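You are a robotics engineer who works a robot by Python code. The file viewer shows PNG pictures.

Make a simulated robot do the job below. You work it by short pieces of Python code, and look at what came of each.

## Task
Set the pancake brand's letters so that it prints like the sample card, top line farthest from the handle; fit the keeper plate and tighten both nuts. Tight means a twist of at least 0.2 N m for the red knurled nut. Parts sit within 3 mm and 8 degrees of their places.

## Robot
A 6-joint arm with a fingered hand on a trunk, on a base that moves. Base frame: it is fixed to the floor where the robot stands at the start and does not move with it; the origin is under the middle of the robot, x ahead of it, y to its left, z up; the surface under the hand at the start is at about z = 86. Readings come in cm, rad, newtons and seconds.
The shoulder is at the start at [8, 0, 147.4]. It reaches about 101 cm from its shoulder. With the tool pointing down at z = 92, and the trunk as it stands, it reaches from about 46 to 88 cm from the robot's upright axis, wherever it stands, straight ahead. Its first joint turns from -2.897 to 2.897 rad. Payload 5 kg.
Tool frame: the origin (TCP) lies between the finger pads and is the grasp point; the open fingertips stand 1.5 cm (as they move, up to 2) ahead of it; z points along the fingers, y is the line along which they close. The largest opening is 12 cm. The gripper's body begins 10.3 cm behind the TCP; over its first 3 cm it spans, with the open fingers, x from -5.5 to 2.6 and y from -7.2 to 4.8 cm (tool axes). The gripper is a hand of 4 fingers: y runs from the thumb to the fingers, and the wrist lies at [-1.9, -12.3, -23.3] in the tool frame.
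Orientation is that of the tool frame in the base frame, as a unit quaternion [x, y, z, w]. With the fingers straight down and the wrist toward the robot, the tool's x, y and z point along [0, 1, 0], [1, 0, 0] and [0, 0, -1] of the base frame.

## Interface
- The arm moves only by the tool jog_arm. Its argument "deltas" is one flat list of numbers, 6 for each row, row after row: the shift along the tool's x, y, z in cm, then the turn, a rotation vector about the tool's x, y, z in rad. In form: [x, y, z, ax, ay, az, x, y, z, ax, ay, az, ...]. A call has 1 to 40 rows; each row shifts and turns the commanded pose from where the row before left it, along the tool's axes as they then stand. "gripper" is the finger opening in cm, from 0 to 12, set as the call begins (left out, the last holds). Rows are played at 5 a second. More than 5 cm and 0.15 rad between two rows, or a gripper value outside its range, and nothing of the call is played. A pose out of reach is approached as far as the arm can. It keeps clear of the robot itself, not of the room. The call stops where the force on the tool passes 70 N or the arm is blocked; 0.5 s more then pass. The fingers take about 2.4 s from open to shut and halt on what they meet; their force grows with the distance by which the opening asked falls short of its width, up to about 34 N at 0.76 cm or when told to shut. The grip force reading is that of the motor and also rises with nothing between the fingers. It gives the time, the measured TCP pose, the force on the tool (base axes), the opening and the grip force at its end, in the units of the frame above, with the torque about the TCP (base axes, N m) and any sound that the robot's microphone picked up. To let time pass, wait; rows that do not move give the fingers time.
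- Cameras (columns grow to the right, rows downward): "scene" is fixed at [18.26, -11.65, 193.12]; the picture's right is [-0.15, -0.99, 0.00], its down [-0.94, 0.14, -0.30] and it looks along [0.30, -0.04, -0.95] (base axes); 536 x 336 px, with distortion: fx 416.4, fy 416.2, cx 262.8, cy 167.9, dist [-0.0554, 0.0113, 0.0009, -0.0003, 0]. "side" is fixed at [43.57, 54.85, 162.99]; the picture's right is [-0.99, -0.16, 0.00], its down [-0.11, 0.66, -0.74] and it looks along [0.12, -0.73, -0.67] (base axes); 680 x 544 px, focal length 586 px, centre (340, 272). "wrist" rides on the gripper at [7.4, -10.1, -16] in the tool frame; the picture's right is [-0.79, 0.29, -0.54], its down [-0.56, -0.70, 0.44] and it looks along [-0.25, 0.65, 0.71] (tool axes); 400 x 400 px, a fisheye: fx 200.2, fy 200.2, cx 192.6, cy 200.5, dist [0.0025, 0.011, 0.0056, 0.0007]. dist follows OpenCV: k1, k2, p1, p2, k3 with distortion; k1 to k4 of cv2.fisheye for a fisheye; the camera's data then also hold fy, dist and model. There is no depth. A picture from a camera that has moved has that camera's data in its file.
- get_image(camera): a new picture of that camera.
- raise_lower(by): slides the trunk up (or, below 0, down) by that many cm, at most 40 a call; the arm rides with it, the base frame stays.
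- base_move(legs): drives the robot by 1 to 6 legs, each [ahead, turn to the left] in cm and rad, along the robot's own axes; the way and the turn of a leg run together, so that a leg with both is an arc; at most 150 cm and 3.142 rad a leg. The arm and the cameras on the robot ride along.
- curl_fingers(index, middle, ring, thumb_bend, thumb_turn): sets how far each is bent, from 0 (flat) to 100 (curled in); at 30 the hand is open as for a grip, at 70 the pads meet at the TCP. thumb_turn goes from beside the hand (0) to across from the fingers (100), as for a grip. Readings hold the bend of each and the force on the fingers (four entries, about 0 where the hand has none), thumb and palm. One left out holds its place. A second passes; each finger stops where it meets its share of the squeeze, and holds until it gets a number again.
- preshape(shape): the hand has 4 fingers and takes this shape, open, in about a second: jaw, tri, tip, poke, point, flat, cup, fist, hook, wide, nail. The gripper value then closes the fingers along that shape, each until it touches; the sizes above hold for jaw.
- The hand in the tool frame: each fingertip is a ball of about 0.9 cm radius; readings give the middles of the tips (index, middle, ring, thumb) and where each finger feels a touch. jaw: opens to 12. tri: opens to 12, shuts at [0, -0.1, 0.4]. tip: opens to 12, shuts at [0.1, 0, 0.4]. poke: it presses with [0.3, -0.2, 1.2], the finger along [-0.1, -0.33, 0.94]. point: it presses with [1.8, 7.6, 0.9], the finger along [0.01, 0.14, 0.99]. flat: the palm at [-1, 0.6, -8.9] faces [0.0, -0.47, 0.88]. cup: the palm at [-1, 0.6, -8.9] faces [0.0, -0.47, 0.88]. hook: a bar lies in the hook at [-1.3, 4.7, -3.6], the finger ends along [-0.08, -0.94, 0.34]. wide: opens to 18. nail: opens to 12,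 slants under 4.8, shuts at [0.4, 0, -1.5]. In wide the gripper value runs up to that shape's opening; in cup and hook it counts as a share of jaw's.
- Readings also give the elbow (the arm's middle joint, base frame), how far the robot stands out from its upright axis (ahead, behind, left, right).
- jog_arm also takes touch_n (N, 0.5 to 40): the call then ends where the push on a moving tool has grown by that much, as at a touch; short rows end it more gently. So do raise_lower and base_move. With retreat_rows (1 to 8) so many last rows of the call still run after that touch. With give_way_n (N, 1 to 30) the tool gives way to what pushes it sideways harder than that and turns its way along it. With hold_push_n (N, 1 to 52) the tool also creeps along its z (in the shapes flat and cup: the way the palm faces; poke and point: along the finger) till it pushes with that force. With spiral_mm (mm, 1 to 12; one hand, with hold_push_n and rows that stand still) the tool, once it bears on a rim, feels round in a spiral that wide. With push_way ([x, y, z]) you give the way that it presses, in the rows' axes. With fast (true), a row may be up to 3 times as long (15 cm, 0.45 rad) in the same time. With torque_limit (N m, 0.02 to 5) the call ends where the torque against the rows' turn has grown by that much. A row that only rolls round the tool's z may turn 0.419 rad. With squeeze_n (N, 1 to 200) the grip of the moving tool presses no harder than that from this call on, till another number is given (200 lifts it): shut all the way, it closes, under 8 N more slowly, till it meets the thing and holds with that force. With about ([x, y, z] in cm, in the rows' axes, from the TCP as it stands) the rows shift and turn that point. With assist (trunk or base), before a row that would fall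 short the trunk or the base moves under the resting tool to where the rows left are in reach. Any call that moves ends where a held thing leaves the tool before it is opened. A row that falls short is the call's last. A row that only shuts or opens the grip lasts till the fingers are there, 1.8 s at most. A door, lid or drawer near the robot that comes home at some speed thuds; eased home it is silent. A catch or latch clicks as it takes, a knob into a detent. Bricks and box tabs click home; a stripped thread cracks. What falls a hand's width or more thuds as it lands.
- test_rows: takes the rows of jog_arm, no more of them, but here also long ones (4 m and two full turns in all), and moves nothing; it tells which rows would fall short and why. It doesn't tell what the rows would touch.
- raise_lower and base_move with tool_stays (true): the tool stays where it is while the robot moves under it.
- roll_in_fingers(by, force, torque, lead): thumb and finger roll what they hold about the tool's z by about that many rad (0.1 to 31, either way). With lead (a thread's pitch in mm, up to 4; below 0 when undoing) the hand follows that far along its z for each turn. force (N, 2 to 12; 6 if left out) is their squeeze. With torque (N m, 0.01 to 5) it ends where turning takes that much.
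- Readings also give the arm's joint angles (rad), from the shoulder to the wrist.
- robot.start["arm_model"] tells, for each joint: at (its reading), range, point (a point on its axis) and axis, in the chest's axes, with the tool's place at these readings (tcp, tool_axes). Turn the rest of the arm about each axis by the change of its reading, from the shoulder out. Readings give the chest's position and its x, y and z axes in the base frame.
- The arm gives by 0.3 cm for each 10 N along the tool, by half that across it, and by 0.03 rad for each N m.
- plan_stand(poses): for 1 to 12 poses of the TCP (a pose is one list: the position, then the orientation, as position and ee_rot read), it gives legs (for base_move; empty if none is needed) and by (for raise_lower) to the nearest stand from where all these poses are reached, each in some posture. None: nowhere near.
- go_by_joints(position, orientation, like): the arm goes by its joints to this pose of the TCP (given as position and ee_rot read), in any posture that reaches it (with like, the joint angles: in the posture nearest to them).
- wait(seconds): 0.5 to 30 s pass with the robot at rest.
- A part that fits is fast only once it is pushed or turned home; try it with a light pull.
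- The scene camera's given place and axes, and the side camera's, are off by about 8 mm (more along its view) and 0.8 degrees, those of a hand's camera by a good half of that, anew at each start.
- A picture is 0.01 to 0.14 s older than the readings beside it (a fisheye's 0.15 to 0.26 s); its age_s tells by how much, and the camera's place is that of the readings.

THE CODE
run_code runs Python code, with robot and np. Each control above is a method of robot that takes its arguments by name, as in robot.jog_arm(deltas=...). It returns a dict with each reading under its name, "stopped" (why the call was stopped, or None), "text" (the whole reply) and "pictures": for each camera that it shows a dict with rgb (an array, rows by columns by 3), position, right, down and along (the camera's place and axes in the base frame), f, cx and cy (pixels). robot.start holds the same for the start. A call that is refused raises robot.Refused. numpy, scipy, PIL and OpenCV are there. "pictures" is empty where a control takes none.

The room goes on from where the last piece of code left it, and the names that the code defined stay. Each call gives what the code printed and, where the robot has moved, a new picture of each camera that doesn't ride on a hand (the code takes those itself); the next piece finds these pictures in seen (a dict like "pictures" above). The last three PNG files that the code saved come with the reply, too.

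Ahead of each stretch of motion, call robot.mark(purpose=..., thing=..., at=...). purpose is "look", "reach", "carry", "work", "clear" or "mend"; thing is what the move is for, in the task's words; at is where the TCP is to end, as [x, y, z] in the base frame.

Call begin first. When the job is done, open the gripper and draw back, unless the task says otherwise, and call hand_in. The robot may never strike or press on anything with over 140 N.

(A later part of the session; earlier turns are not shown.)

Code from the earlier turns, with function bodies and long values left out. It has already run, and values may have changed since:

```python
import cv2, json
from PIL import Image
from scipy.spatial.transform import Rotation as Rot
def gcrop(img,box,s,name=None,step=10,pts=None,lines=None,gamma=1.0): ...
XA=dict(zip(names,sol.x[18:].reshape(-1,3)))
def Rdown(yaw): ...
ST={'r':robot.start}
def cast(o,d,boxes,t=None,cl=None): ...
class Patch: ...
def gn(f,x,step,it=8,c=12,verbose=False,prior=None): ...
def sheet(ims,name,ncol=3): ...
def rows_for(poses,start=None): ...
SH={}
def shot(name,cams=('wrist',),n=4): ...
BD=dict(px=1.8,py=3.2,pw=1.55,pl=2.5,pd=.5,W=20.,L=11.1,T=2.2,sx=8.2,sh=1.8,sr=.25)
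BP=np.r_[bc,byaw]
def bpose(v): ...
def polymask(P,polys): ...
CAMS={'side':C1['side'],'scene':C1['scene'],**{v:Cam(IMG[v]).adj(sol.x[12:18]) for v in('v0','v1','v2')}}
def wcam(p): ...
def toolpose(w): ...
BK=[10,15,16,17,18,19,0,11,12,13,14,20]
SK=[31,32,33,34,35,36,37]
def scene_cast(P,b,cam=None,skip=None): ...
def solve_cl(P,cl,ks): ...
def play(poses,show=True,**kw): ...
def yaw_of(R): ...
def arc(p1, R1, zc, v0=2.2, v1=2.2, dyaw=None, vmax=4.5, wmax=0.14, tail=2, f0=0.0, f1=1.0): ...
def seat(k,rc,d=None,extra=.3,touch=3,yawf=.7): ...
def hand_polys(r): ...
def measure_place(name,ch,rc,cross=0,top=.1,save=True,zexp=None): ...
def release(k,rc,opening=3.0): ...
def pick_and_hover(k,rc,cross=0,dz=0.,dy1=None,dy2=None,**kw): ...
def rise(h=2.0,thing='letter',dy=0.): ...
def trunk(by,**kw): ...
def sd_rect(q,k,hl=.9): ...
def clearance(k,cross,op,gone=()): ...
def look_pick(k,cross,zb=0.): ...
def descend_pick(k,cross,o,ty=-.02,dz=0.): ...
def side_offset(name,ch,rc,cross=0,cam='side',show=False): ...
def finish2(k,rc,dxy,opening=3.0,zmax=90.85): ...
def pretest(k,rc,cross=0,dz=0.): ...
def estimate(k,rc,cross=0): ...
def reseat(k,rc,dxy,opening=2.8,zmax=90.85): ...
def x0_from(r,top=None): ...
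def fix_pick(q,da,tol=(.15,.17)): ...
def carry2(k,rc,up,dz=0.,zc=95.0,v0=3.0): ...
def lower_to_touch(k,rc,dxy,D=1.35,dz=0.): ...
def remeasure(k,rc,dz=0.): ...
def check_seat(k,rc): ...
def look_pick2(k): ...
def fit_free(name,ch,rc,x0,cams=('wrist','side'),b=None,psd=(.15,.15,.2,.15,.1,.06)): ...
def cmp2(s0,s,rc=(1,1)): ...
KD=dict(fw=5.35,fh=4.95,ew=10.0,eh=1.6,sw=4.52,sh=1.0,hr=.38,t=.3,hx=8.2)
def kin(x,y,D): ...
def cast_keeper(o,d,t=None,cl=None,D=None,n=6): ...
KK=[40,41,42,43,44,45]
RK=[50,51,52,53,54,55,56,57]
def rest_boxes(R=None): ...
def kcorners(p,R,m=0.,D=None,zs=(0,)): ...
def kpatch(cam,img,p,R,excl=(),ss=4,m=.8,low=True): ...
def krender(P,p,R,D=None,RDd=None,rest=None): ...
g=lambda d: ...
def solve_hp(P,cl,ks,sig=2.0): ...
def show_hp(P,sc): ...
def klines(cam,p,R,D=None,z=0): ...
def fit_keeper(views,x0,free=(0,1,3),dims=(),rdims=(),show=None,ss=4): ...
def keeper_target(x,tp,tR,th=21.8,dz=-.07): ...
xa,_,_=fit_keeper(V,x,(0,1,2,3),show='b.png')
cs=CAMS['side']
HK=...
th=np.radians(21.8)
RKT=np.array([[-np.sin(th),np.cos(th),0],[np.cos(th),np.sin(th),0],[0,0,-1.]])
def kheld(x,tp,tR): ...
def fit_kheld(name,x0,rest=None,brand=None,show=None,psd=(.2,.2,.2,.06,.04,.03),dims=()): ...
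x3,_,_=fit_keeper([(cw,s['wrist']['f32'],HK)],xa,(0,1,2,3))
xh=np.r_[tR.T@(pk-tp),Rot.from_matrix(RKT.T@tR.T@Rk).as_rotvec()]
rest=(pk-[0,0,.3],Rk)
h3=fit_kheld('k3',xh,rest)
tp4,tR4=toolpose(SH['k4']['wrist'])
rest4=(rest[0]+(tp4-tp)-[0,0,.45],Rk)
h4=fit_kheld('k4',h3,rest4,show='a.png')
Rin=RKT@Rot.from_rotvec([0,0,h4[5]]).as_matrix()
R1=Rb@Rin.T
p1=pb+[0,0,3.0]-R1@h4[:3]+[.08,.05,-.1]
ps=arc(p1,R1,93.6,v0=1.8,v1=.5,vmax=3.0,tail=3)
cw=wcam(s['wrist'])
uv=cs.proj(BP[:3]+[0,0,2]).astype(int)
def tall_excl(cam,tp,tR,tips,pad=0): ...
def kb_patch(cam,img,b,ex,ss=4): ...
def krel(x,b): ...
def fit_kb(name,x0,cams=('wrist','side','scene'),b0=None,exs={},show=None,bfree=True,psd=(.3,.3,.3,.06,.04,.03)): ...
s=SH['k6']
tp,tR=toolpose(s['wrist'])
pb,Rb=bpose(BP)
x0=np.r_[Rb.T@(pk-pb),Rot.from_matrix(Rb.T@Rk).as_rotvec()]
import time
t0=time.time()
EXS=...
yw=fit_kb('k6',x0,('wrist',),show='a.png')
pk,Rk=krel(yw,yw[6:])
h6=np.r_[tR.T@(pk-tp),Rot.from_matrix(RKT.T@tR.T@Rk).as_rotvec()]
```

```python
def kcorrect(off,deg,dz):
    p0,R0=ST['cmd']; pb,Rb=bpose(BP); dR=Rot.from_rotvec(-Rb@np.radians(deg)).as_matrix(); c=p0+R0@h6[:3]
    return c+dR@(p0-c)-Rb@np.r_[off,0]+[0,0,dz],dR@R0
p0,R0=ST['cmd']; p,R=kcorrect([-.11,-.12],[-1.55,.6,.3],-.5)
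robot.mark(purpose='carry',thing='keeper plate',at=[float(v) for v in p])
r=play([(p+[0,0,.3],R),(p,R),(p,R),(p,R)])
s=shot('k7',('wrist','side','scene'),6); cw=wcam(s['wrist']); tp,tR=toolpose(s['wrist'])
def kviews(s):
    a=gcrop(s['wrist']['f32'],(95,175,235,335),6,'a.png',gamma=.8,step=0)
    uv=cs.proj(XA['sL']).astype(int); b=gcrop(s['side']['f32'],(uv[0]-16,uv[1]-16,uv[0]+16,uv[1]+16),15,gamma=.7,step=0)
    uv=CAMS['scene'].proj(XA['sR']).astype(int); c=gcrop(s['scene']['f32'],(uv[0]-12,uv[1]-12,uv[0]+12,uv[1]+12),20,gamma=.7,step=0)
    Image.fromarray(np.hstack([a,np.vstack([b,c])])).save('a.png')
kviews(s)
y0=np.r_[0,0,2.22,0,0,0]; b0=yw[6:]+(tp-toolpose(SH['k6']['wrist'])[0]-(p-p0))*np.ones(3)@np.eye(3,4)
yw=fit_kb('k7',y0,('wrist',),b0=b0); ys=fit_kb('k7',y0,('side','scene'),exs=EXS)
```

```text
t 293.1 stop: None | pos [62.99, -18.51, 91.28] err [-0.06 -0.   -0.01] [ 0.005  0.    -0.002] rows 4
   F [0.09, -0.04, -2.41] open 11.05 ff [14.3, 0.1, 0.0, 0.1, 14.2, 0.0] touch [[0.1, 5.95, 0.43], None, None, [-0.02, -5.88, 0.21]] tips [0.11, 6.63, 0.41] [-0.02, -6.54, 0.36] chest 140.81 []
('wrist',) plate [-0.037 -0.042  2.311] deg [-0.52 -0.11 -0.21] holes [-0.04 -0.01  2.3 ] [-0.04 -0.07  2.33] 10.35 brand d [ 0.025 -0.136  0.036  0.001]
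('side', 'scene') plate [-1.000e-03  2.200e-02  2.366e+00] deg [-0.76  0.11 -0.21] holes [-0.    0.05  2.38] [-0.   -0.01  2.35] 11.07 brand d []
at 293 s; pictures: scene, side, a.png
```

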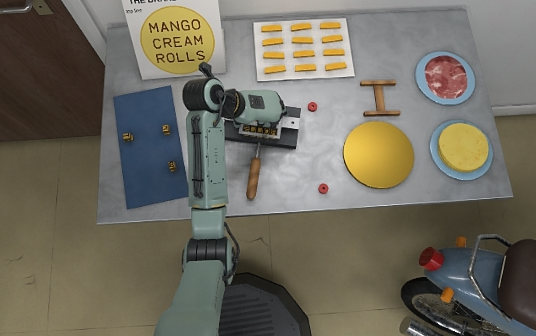

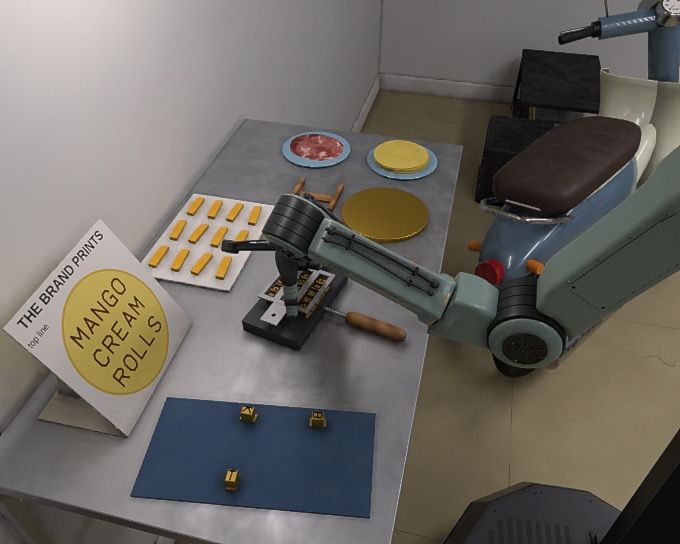

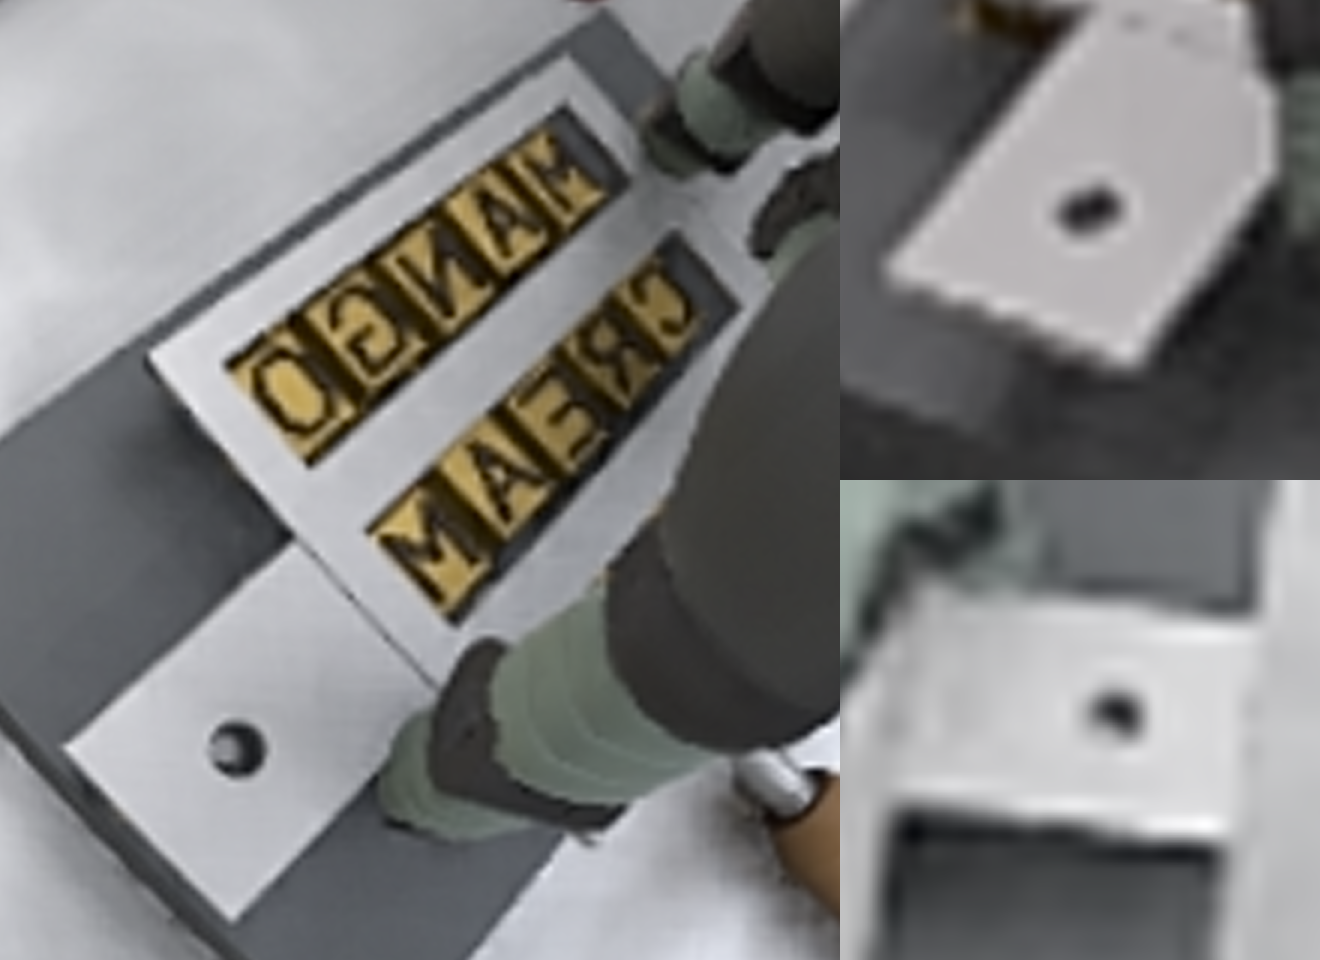

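```python
p0,R0=ST['cmd']; p,R=kcorrect([-.01,-.01],[-.5,0,-.15],0)
robot.mark(purpose='carry',thing='keeper plate',at=[float(v) for v in p-[0,0,1.4]])
r=play([(p-[0,0,z],R) for z in(.15,.35,.55,.8,1.05,1.25,1.4,1.55)],touch_n=2.5); print(r['moment'],ST['cmd'][0])
s=shot('k8',('wrist','side','scene'),6); kviews(s)
```

```text
t 295.0 stop: None | pos [62.85, -18.6, 89.91] err [-0.2  -0.08  0.17] [ 0.007  0.001 -0.004] rows 8
   F [-0.1, 0.0, -0.7] open 11.07 ff [14.1, 0.1, 0.1, 0.0, 16.6, 0.1] touch [[-0.02, 6.0, 0.42], None, None, [-0.01, -5.91, 0.32]] tips [-0.05, 6.53, 0.36] [-0.01, -6.62, 0.27] chest 140.81 []
[0.14, 0.04, 0.05] [ 63.05434681 -18.5219319   89.73753722]
at 295 s; pictures: scene, side, a.png
```

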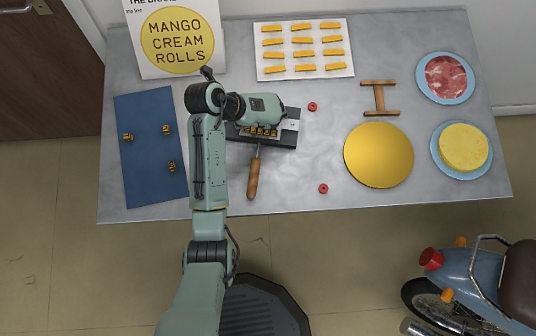

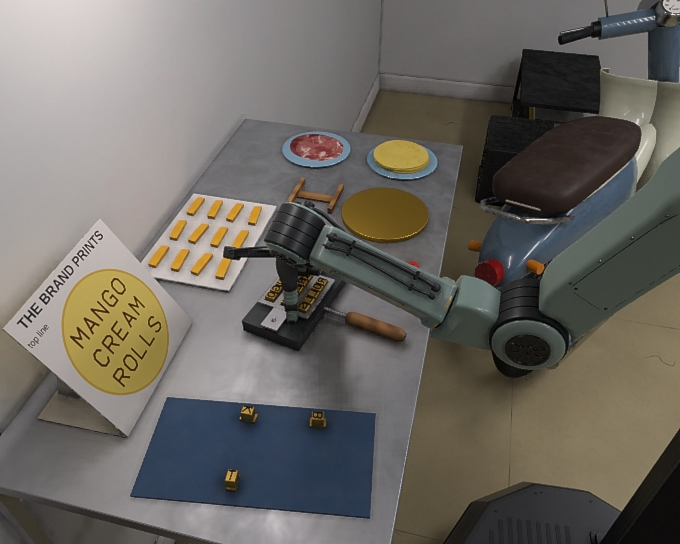

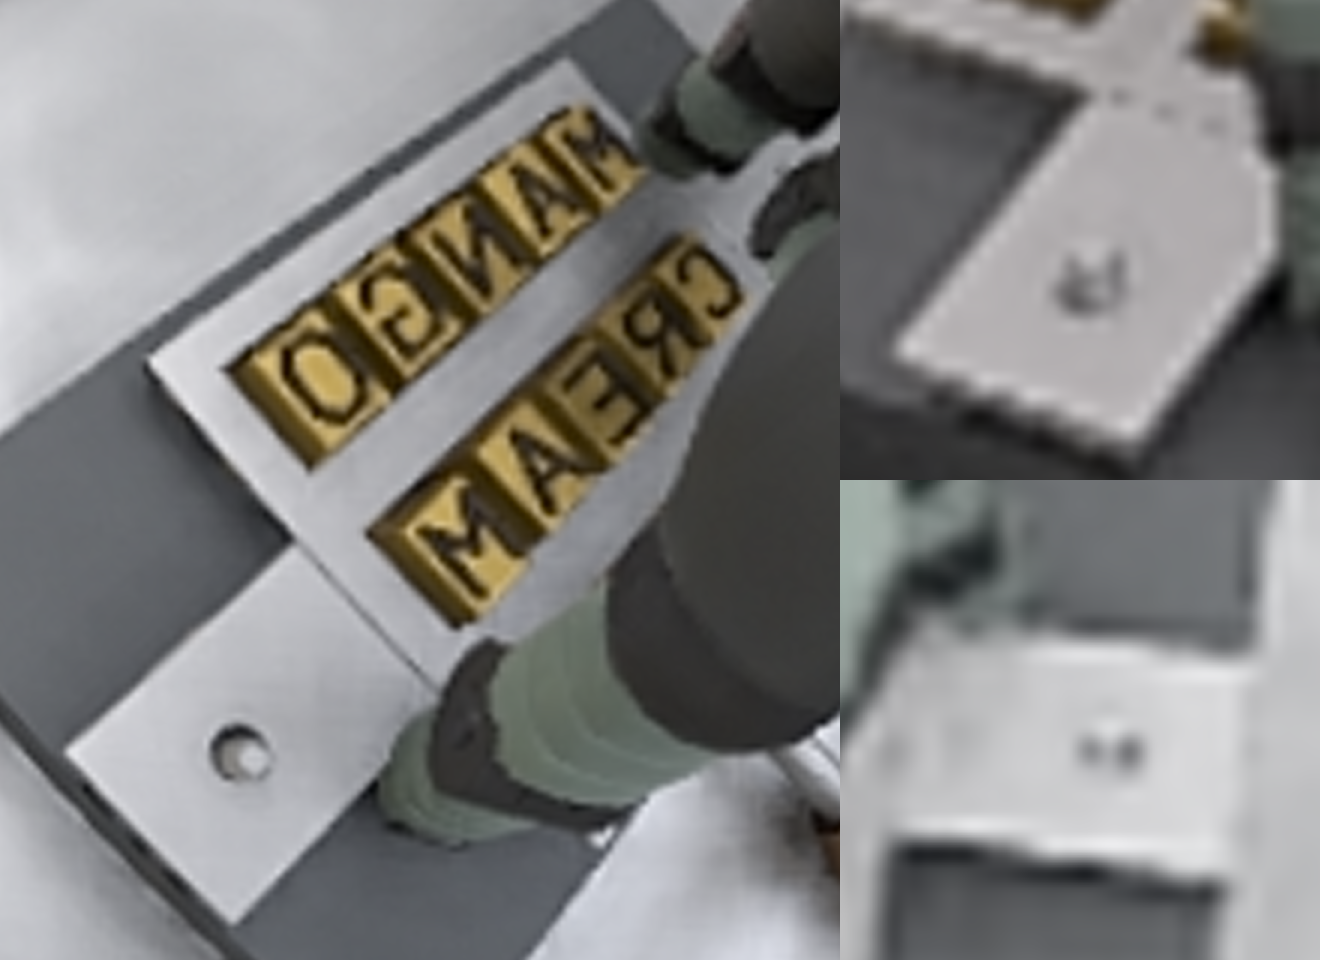

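```python
p0,R0=ST['cmd']; robot.mark(purpose='clear',thing='keeper plate',at=[float(v) for v in p0+[0,0,.1]])
r=play([(p0+[0,0,.1],R0)]*4,gripper=12)
s=shot('k9',('wrist','side','scene'),6); kviews(s)
ys=fit_kb('k9',[0,0,.3,0,0,0],('side','scene'),exs=EXS)
```

```text
t 300.9 stop: None | pos [62.86, -18.59, 89.93] err [-0.19 -0.07  0.09] [ 0.007  0.001 -0.004] rows 4
   F [-0.42, 0.48, 1.01] open 11.06 ff [0.0, 0.1, 0.1, 0.1, 1.3, 0.0] touch [None, None, None, [0.35, -6.49, 0.99]] tips [-0.02, 6.76, 0.3] [-0.06, -6.58, 0.26] chest 140.81 []
('side', 'scene') plate [0.032 0.047 0.424] deg [ 1.71  0.04 -0.39] holes [0.03 0.1  0.43] [ 0.03 -0.01  0.42] 11.74 brand d []
at 312 s; pictures: scene, side, a.png
```

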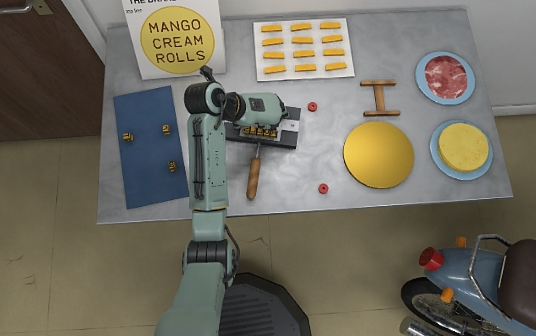

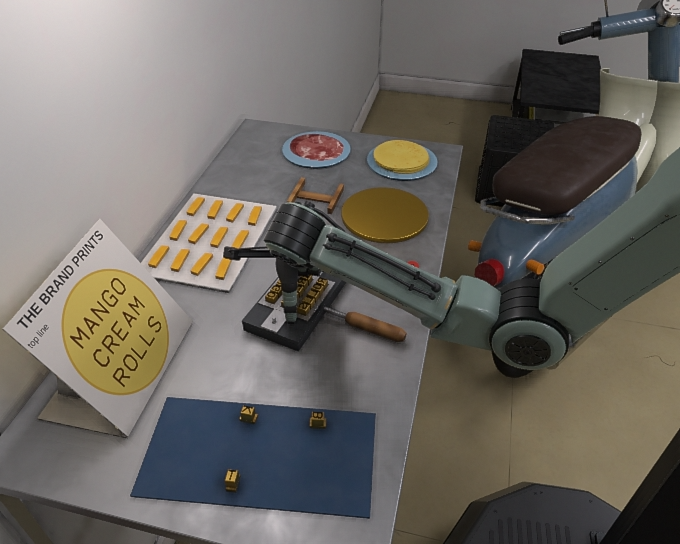

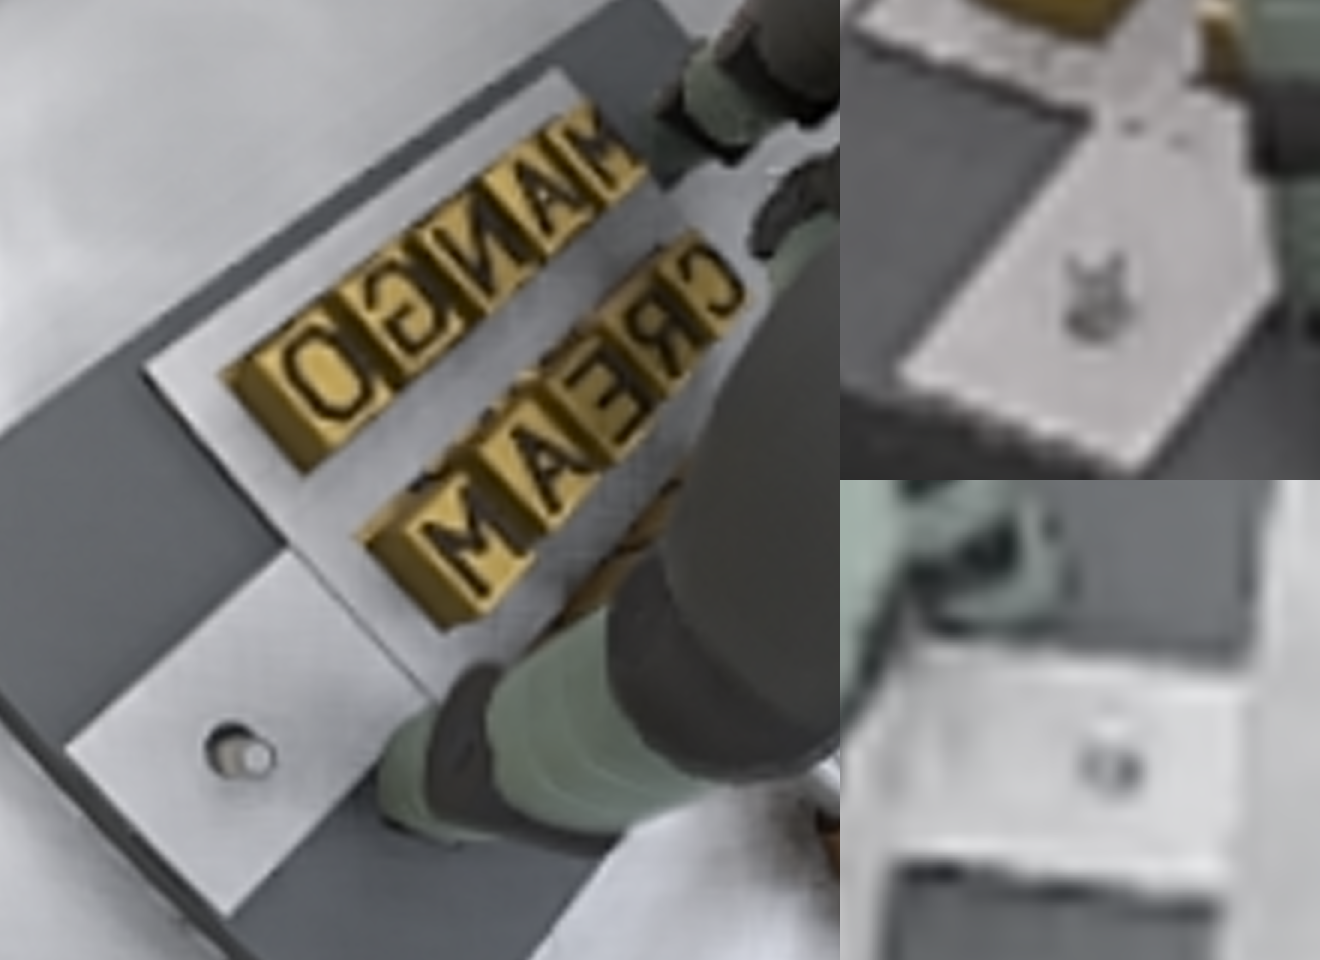

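```python
p0,R0=ST['cmd']; yawN=BP[3]; R1=Rdown(yawN)
robot.mark(purpose='clear',thing='keeper plate',at=[float(v) for v in p0+[0,0,2.8]])
r=play([(p0+[0,0,z],R0) for z in(.3,1.3,2.8)],show=False)
p1=XA['n1']+[0,0,3.6]-R1[:,0]*.1
ps=arc(p1,R1,93.8,v0=.4,v1=.8); print(np.round([p for p,_ in ps],1).tolist())
robot.mark(purpose='reach',thing='red knurled nut',at=[float(v) for v in p1])
r=play(ps,gripper=3.7)
s=shot('n1a',('wrist','side','scene'),8); cw=wcam(s['wrist']); uv=cw.proj(XA['n1']).astype(int); print(uv)
a=gcrop(s['wrist']['f32'],(40,160,260,380),3.2,gamma=.8,step=0); b=gcrop(s['wrist']['f32'],(uv[0]-22,uv[1]-22,uv[0]+22,uv[1]+22),16,gamma=.7,step=0)
Image.fromarray(np.hstack([a,b])).save('a.png')
uv=cs.proj(BP[:3]+[0,0,1]).astype(int); gcrop(s['side']['f32'],(uv[0]-55,uv[1]-50,uv[0]+55,uv[1]+45),10,'b.png',gamma=.7,step=0);
```

```text
[[63.1, -18.8, 93.4], [63.4, -20.3, 93.8], [63.8, -22.0, 93.8], [64.2, -23.6, 93.8], [64.5, -25.3, 93.8], [64.9, -27.0, 93.8], [65.3, -28.7, 93.8], [65.7, -30.4, 93.8], [66.0, -32.1, 93.6], [66.3, -33.2, 92.1], [66.3, -33.3, 91.3], [66.3, -33.3, 90.9], [66.3, -33.3, 90.9], [66.3, -33.3, 90.9]]
t 316.7 stop: None | pos [65.96, -33.43, 90.91] err [-0.35 -0.13  0.05] [ 0.004  0.001 -0.006] rows 14
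   F [0.06, 0.22, -0.18] open 3.73 ff [0.0, 0.1, 0.0, 0.0, 0.0, 0.1] touch None tips [0.16, 2.79, 0.42] [0.04, -2.77, 0.34] chest 140.81 []
[175 248]
at 317 s; pictures: scene, side, a.png, b.png
```

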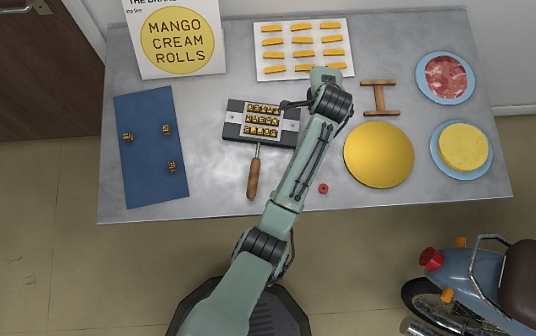

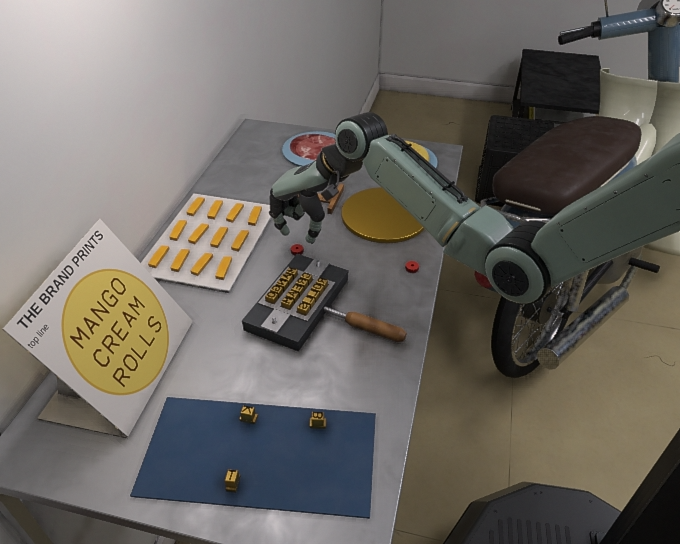

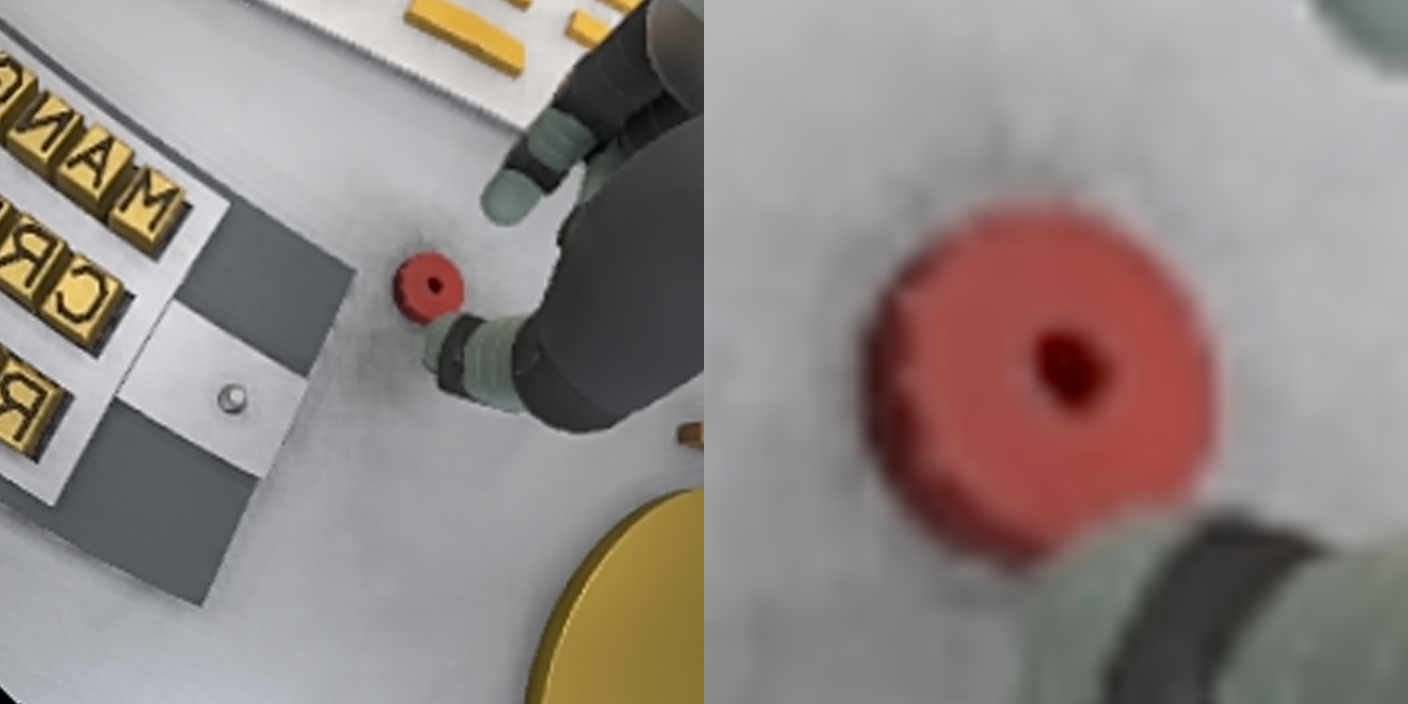

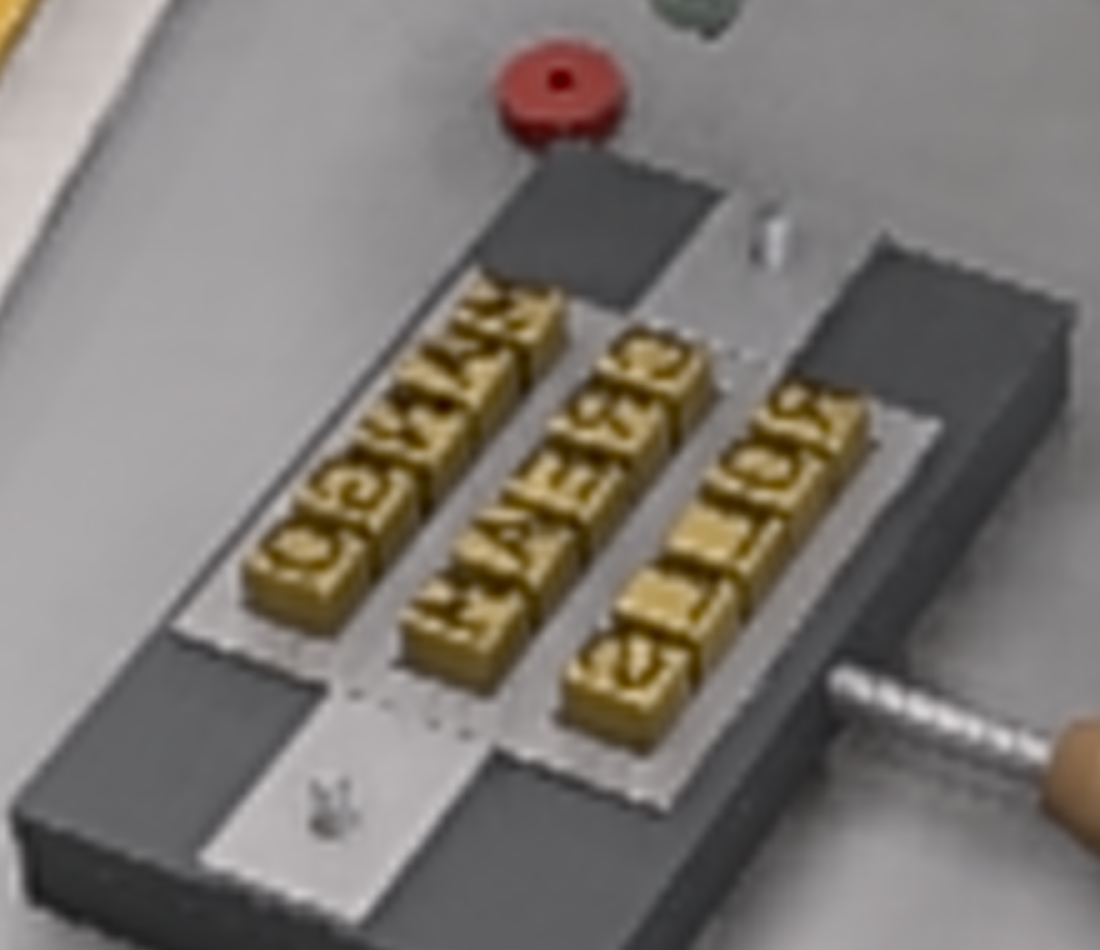

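```python
HK_old=HK; tp,tR=toolpose(s['wrist'])
HK=[np.array([[170,258],[170,278],[205,293],[262,300],[262,160],[215,175],[188,215],[190,232],[205,232],[205,255]],float)]
ys=fit_kb('n1a',[0,0,.35,0,0,0],('side','scene'),exs={'scene':[np.array([[280,95],[310,95],[310,160],[292,160],[298,112],[280,108]],float)]},show='b.png')
yw=fit_kb('n1a',[0,0,.35,0,0,0],('wrist',),b0=BP+np.r_[tp-ST['cmd'][0],0]*.5,show='a.png')
```

```text
('side', 'scene') plate [0.053 0.07  0.493] deg [ 0.07 -0.35 -0.52] holes [0.05 0.14 0.44] [ 0.05 -0.01  0.54] 11.35 brand d []
('wrist',) plate [0.112 0.043 0.368] deg [ 0.87  0.3  -0.3 ] holes [0.11 0.09 0.41] [0.11 0.   0.33] 12.1 brand d [-0.013  0.096  0.144 -0.002]
at 317 s; pictures: b.png, a.png
```

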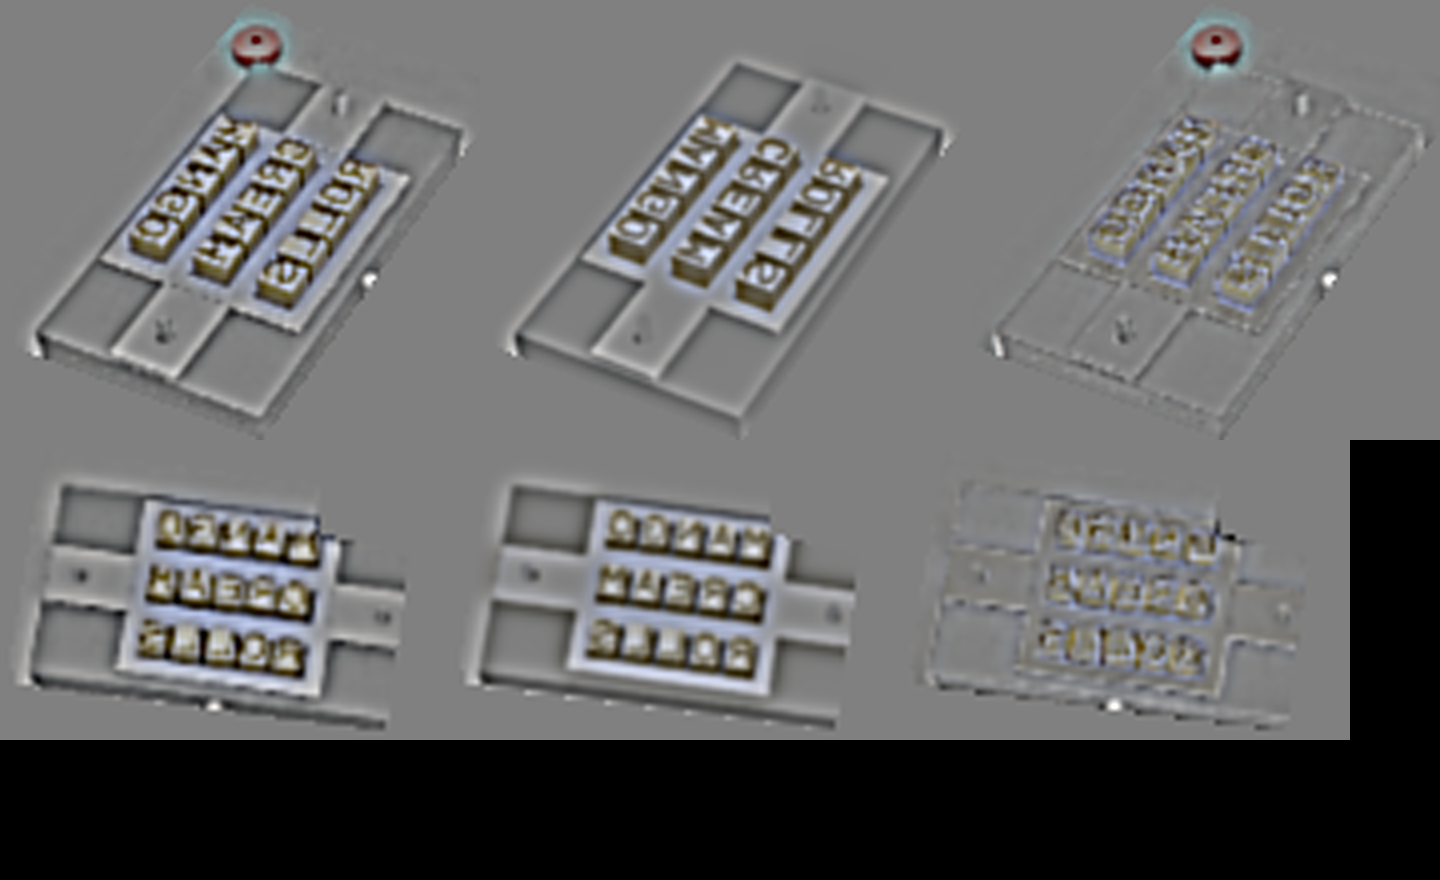

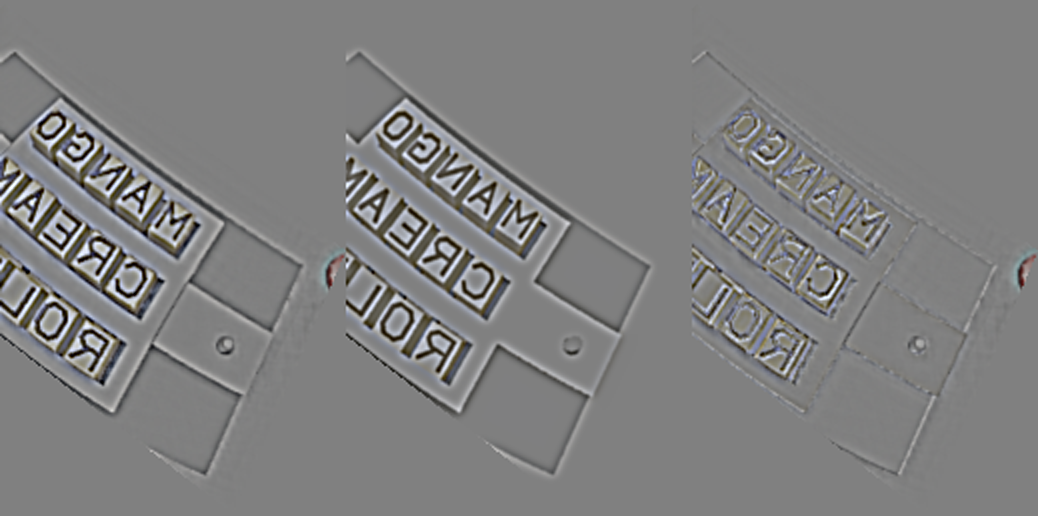

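```python
ND=dict(r=1.25,h=.85,hr=.28)
def cast_cyl(o,d,r,h,k,hr=0,t=None,cl=None):
    # cylinder with top at z=0, down to -h ; classes k (top), k+1 (hole), k+2.. (side sectors)
    if t is None: t=np.full(len(d),1e9,np.float32); cl=np.zeros(len(d),np.int32)
    tt=-o[2]/d[:,2]; x=o[0]+tt*d[:,0]; y=o[1]+tt*d[:,1]; q=x*x+y*y; m=(q<r*r)&(tt<t); cl[m]=np.where(q[m]<hr*hr,k+1,k); t[m]=tt[m]
    a=d[:,0]**2+d[:,1]**2+1e-12; b=o[0]*d[:,0]+o[1]*d[:,1]; c=o[0]**2+o[1]**2-r*r; D=b*b-a*c; ts=(-b-np.sqrt(np.maximum(D,0)))/a; z=o[2]+ts*d[:,2]
    m=(D>0)&(z<0)&(z>-h)&(ts<t); an=np.arctan2(o[1]+ts[m]*d[m,1],o[0]+ts[m]*d[m,0])-np.arctan2(o[1],o[0]); an=(an+np.pi)%(2*np.pi)-np.pi
    cl[m]=k+2+np.clip(((an+np.pi/2)/np.pi*4).astype(int),0,3); t[m]=ts[m]; return t,cl
NK=[60,61,62,63,64,65]
def cyl_poly(cam,p,R,r,h):
    t=np.linspace(0,2*np.pi,24); q=np.concatenate([np.c_[r*np.cos(t),r*np.sin(t),0*t+z] for z in(0,-h)])@R.T+p
    return cv2.convexHull(cam.proj(q).astype(np.float32))[:,0]
def redness(img):
    I=np.asarray(img,np.float32); return np.stack([200*(I[...,0]-I[...,1])/(I[...,0]+I[...,1]+25)+60,I[...,0]*.6,I[...,1]*.3],-1)
def fit_nut(views,p0,free=(0,1),dims=(),R0=np.eye(3),show=None,tilt=(0,0),psd=None):
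    x0=np.r_[p0,tilt]; free=list(free); Ps=[]
    for cam,img,ex,off in views:
        poly=cyl_poly(cam,p0+off+[0,0,.3],R0,ND['r']+.45,ND['h']+.6); P=Patch(cam,redness(img),np.r_[poly.min(0)-2,poly.max(0)+3],6,.6); P.mask=polymask(P,[poly]); P.off=np.array(off,float)
        for e in ex: P.mask&=~polymask(P,[np.array(e)])
        Ps.append(P)
    def un(y):
        x=x0.copy(); x[free]=y[:len(free)]; D=dict(ND); D.update(zip(dims,y[len(free):])); return x,D
    def f(y):
        x,D=un(y); R=R0@Rot.from_rotvec(np.r_[x[3:],0]).as_matrix(); out=[]
        for P in Ps:
            o,d=P.rays(x[:3]+P.off,R); out.append(solve_cl(P,cast_cyl(o,d,D['r'],D['h'],60,D['hr'])[1],[0]+NK))
        return np.concatenate(out)
    y0=np.r_[x0[free],[ND[k] for k in dims]]
    y,e,sd=gn(f,y0,[.03]*len(y0),it=12,c=15,prior=None if psd is None else (y0,np.array(psd))); x,D=un(y); print('nut',np.round(x,3),{k:round(float(D[k]),3) for k in dims},round(e,2),np.round(sd,3))
    if show: sheet([P.show(max(1,int(420/P.w))) for P in Ps],show,1)
    return x,D
HN=[np.array([[172,259],[181,255],[192,256],[192,275],[170,275]],float)]
Z3=np.zeros(3); Vs=[(cs,s['side']['f32'],[np.array([[291,254],[296,253.3],[302,255],[302,262],[288,262]],float)],Z3),(CAMS['scene'],SH['k9']['scene']['f32'],[],Z3)]
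xn,D=fit_nut(Vs,XA['n1'],(0,1,2),('r','h','hr'))
offw=yw[6:9]-BP[:3]; Vw=[(cw,s['wrist']['f32'],HN,offw)]
xw,D=fit_nut(Vw,xn[:3],(0,1),('r','h','hr'))
xn,D=fit_nut(Vs+Vw,xn[:3],(0,1,2),('r','h','hr'),show='a.png')
xn2,D2=fit_nut([(cs,s['side']['f32'],[],Z3),(CAMS['scene'],s['scene']['f32'],[],Z3)],XA['n2'],(0,1,2),('r','h','hr'))
uv=cw.proj(XA['sR']+offw).astype(int); pb,Rb=bpose(yw[6:]); st=pb+Rb@[8.2,0,0]; t=np.linspace(0,2*np.pi,20)
gcrop(s['wrist']['f32'],(uv[0]-14,uv[1]-14,uv[0]+14,uv[1]+14),28,'b.png',step=0,lines=[cw.proj(st+np.c_[.25*np.cos(t),.25*np.sin(t),0*t+z]) for z in(.37,1.8)]);
```

```text
nut [ 66.369 -33.216  87.206   0.      0.   ] {'r': 1.286, 'h': 0.826, 'hr': 0.248} 4.13 [0.012 0.021 0.025 0.011 0.054 0.049]
nut [ 66.31  -33.175  87.206   0.      0.   ] {'r': 1.282, 'h': 0.899, 'hr': 0.305} 5.98 [0.009 0.007 0.007 0.034 0.017]
nut [ 66.319 -33.173  87.216   0.      0.   ] {'r': 1.28, 'h': 0.893, 'hr': 0.298} 5.56 [0.011 0.015 0.027 0.006 0.029 0.015]
nut [ 42.958 -31.658  87.238   0.      0.   ] {'r': 1.311, 'h': 0.728, 'hr': 0.292} 3.52 [0.008 0.016 0.019 0.008 0.024 0.032]
at 317 s; pictures: a.png, b.png
```

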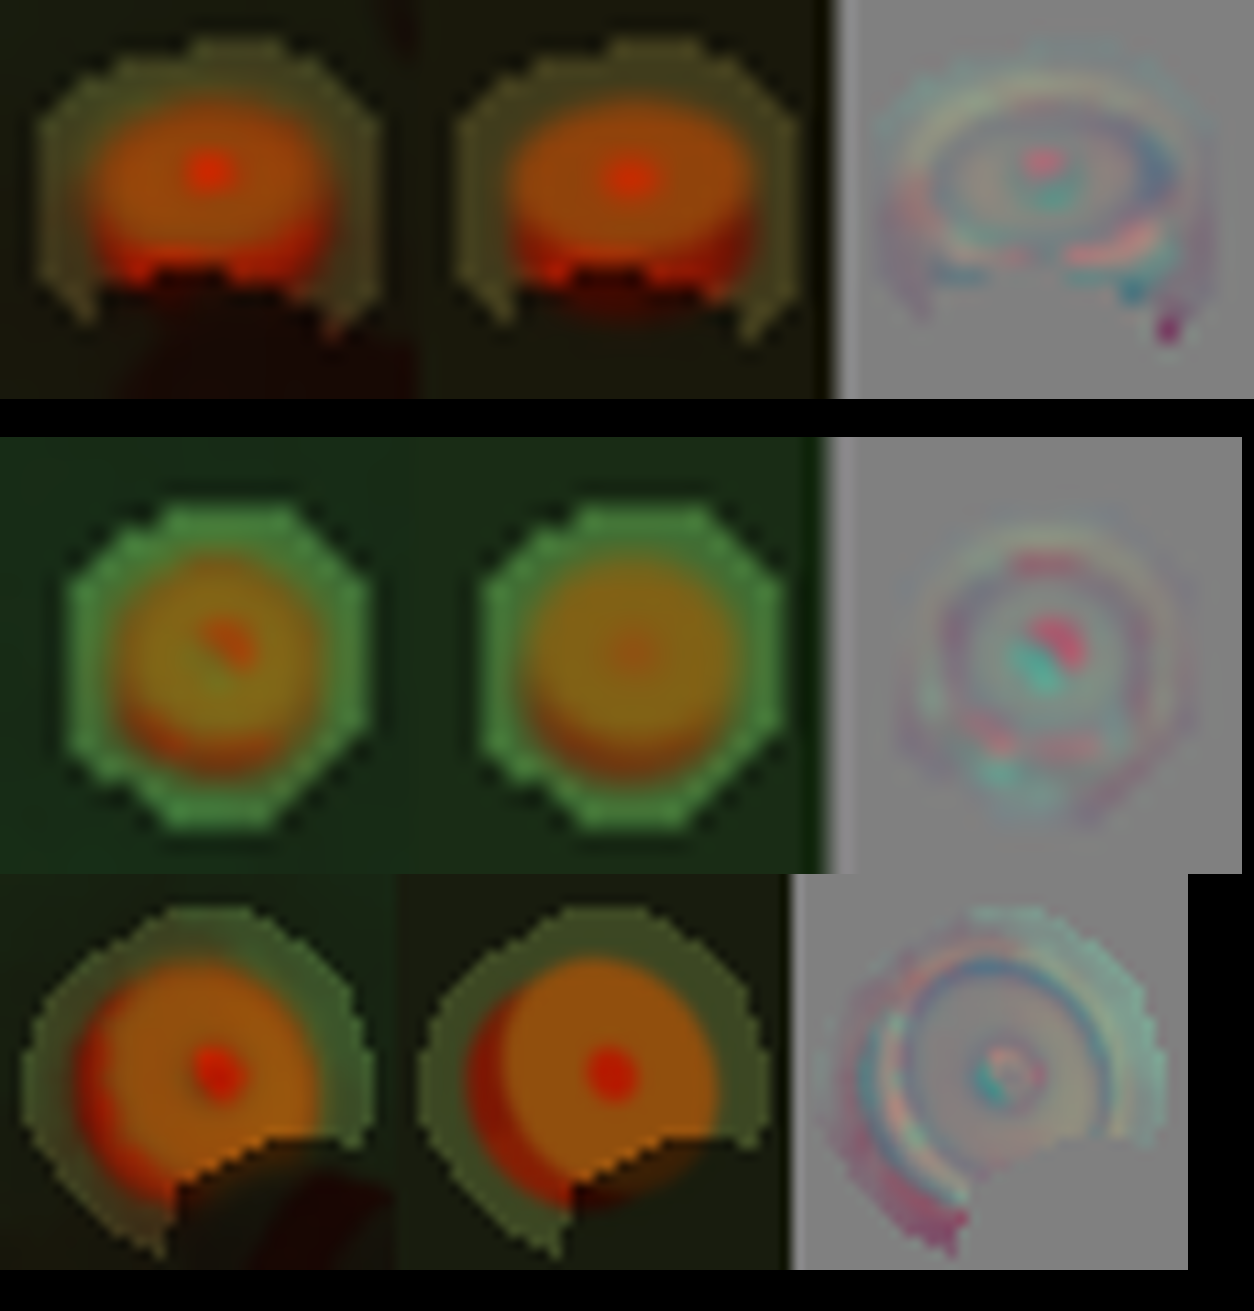

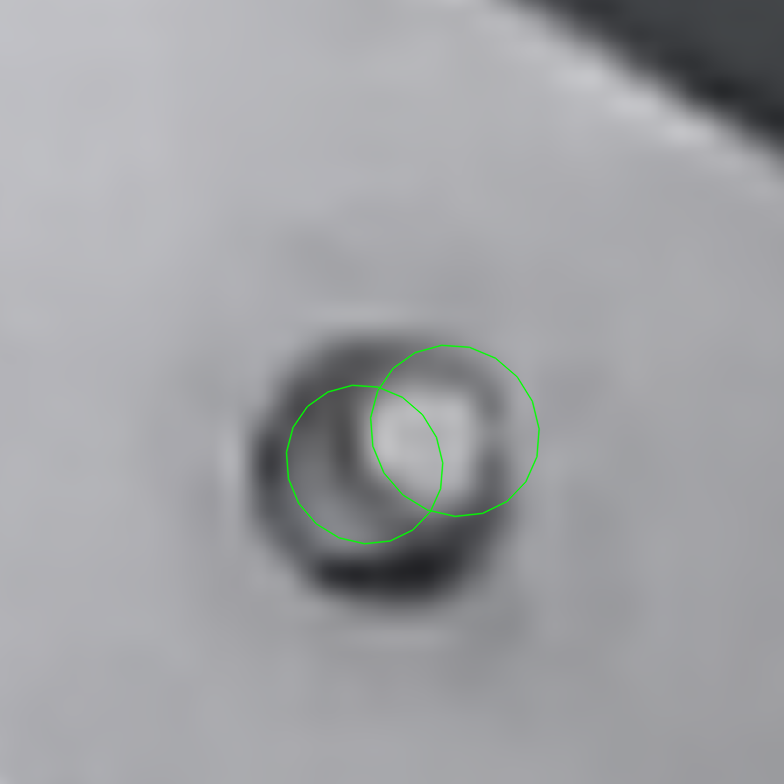

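```python
ND.update(r=1.28,h=.87,hr=.3)
pb,Rb=bpose(BP); ims=[]; t=np.linspace(0,2*np.pi,20)
for nm,sx in(('sL',-1),('sR',1)):
    st=pb+Rb@[sx*8.2,0,0]
    for c,sc in(('side',20),('scene',20)):
        uv=CAMS[c].proj(st+[0,0,1]).astype(int)
        ims.append(gcrop(SH['k1b'][c]['f32'],(uv[0]-8,uv[1]-10,uv[0]+9,uv[1]+10),sc,step=0,gamma=.8,lines=[CAMS[c].proj(st+np.c_[.25*np.cos(t),.25*np.sin(t),0*t+z]) for z in(0,1.8)]))
for k,sx in(('v1',-1),('v1',1),('relS',-1),('relC',1)):
    w=SH[k]['wrist']; c=wcam(w); st=pb+Rb@[sx*8.2,0,0]; uv=c.proj(st+[0,0,1]).astype(int)
    ims.append(gcrop(w['f32'],(uv[0]-14,uv[1]-16,uv[0]+14,uv[1]+17),12,step=0,gamma=.8,lines=[c.proj(st+np.c_[.25*np.cos(t),.25*np.sin(t),0*t+z]) for z in(0,1.8)]))
sheet(ims,'a.png',4)
```

```text
at 317 s; pictures: a.png
```

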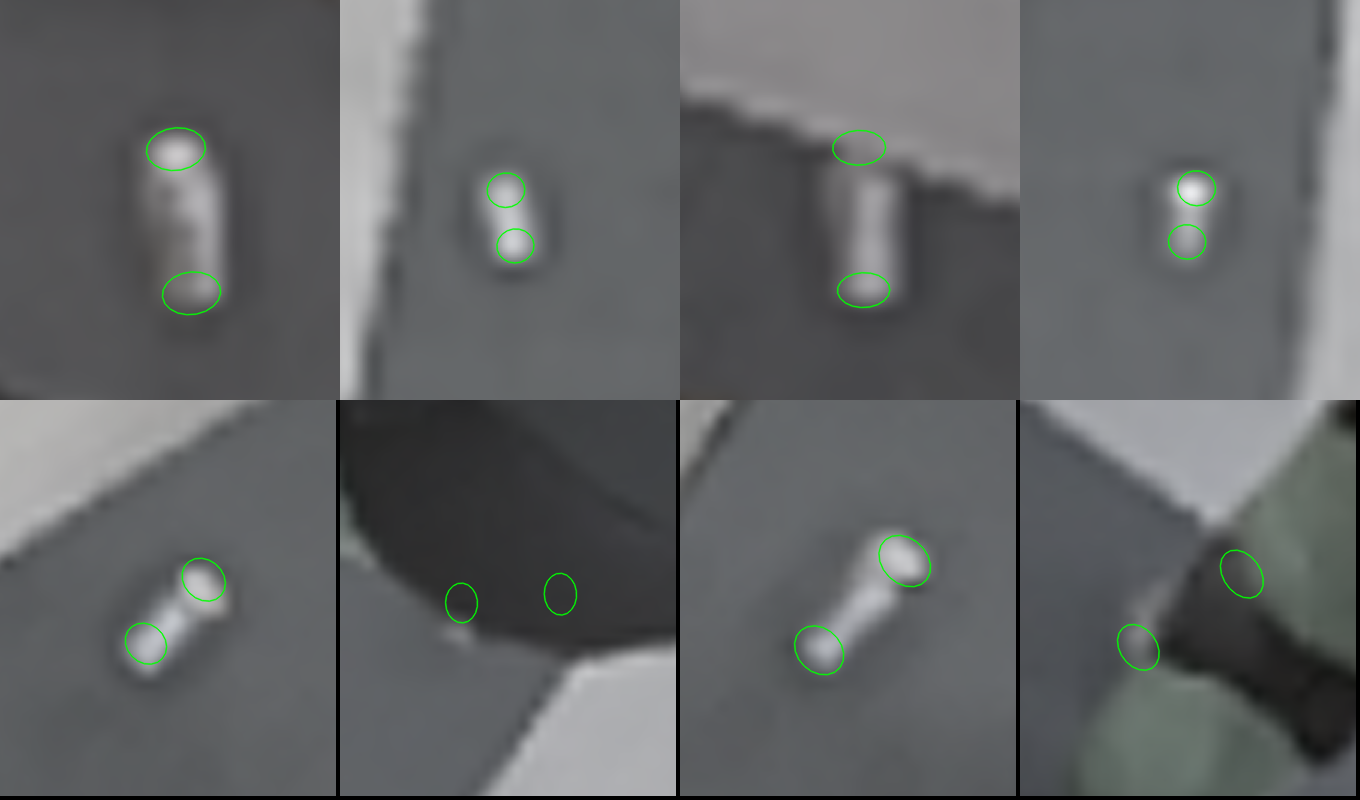

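```python
tp,tR=toolpose(s['wrist']); pn=np.r_[xw[:2],87.206]+offw; rel=tR.T@(pn-tp); print('nut in tool',np.round(rel,2))
p0,R0=ST['cmd']; dxy=tR@np.r_[rel[:2]-[.17,.03],0]; dxy[2]=0; zt=p0[2]-(rel[2]-.15); print(dxy,zt)
pg=np.r_[(p0+dxy)[:2],zt]; robot.mark(purpose='reach',thing='red knurled nut',at=[float(v) for v in pg])
r=play([(np.r_[(p0+dxy*f)[:2],zt+z],R0) for f,z in((.5,2.9),(.9,1.8),(1,1.0),(1,.55),(1,.3),(1,.12),(1,-.03),(1,-.18),(1,-.3))],touch_n=1.5); print(ST['cmd'][0])
s=shot('n1b',('wrist','side'),4); cw=wcam(s['wrist']); tp,tR=toolpose(s['wrist'])
def nviews(s,X,name='a.png'):
    uv=cs.proj(X).astype(int)
    Image.fromarray(np.hstack([gcrop(s['wrist']['f32'],(155,205,225,280),9,gamma=.7,step=10),gcrop(s['side']['f32'],(uv[0]-24,uv[1]-28,uv[0]+24,uv[1]+17),15,gamma=.7,step=10)])).save(name)
nviews(s,XA['n1'])
```

```text
nut in tool [0.22 0.3  3.61]
[ 0.27092167 -0.02697794  0.        ] 87.39972560065075
t 319.2 stop: stopped in row 8: the force on the tool changed by as much as was asked; the commanded pose now lies on the row's line, as far along as the tool got | pos [66.39, -33.37, 87.51] err [-0.19 -0.04  0.41] [ 0.004  0.001 -0.006] rows 9
   F [0.5, 0.3, 0.6] open 3.74 ff [0.6, 0.0, 0.0, 0.0, 0.0, 0.0] touch [[0.39, 3.05, 1.55], None, None, None] tips [0.16, 2.79, 0.42] [0.04, -2.77, 0.34] chest 140.81 []
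[ 66.57720132 -33.33174543  87.51      ]
at 319 s; pictures: scene, side, a.png
```

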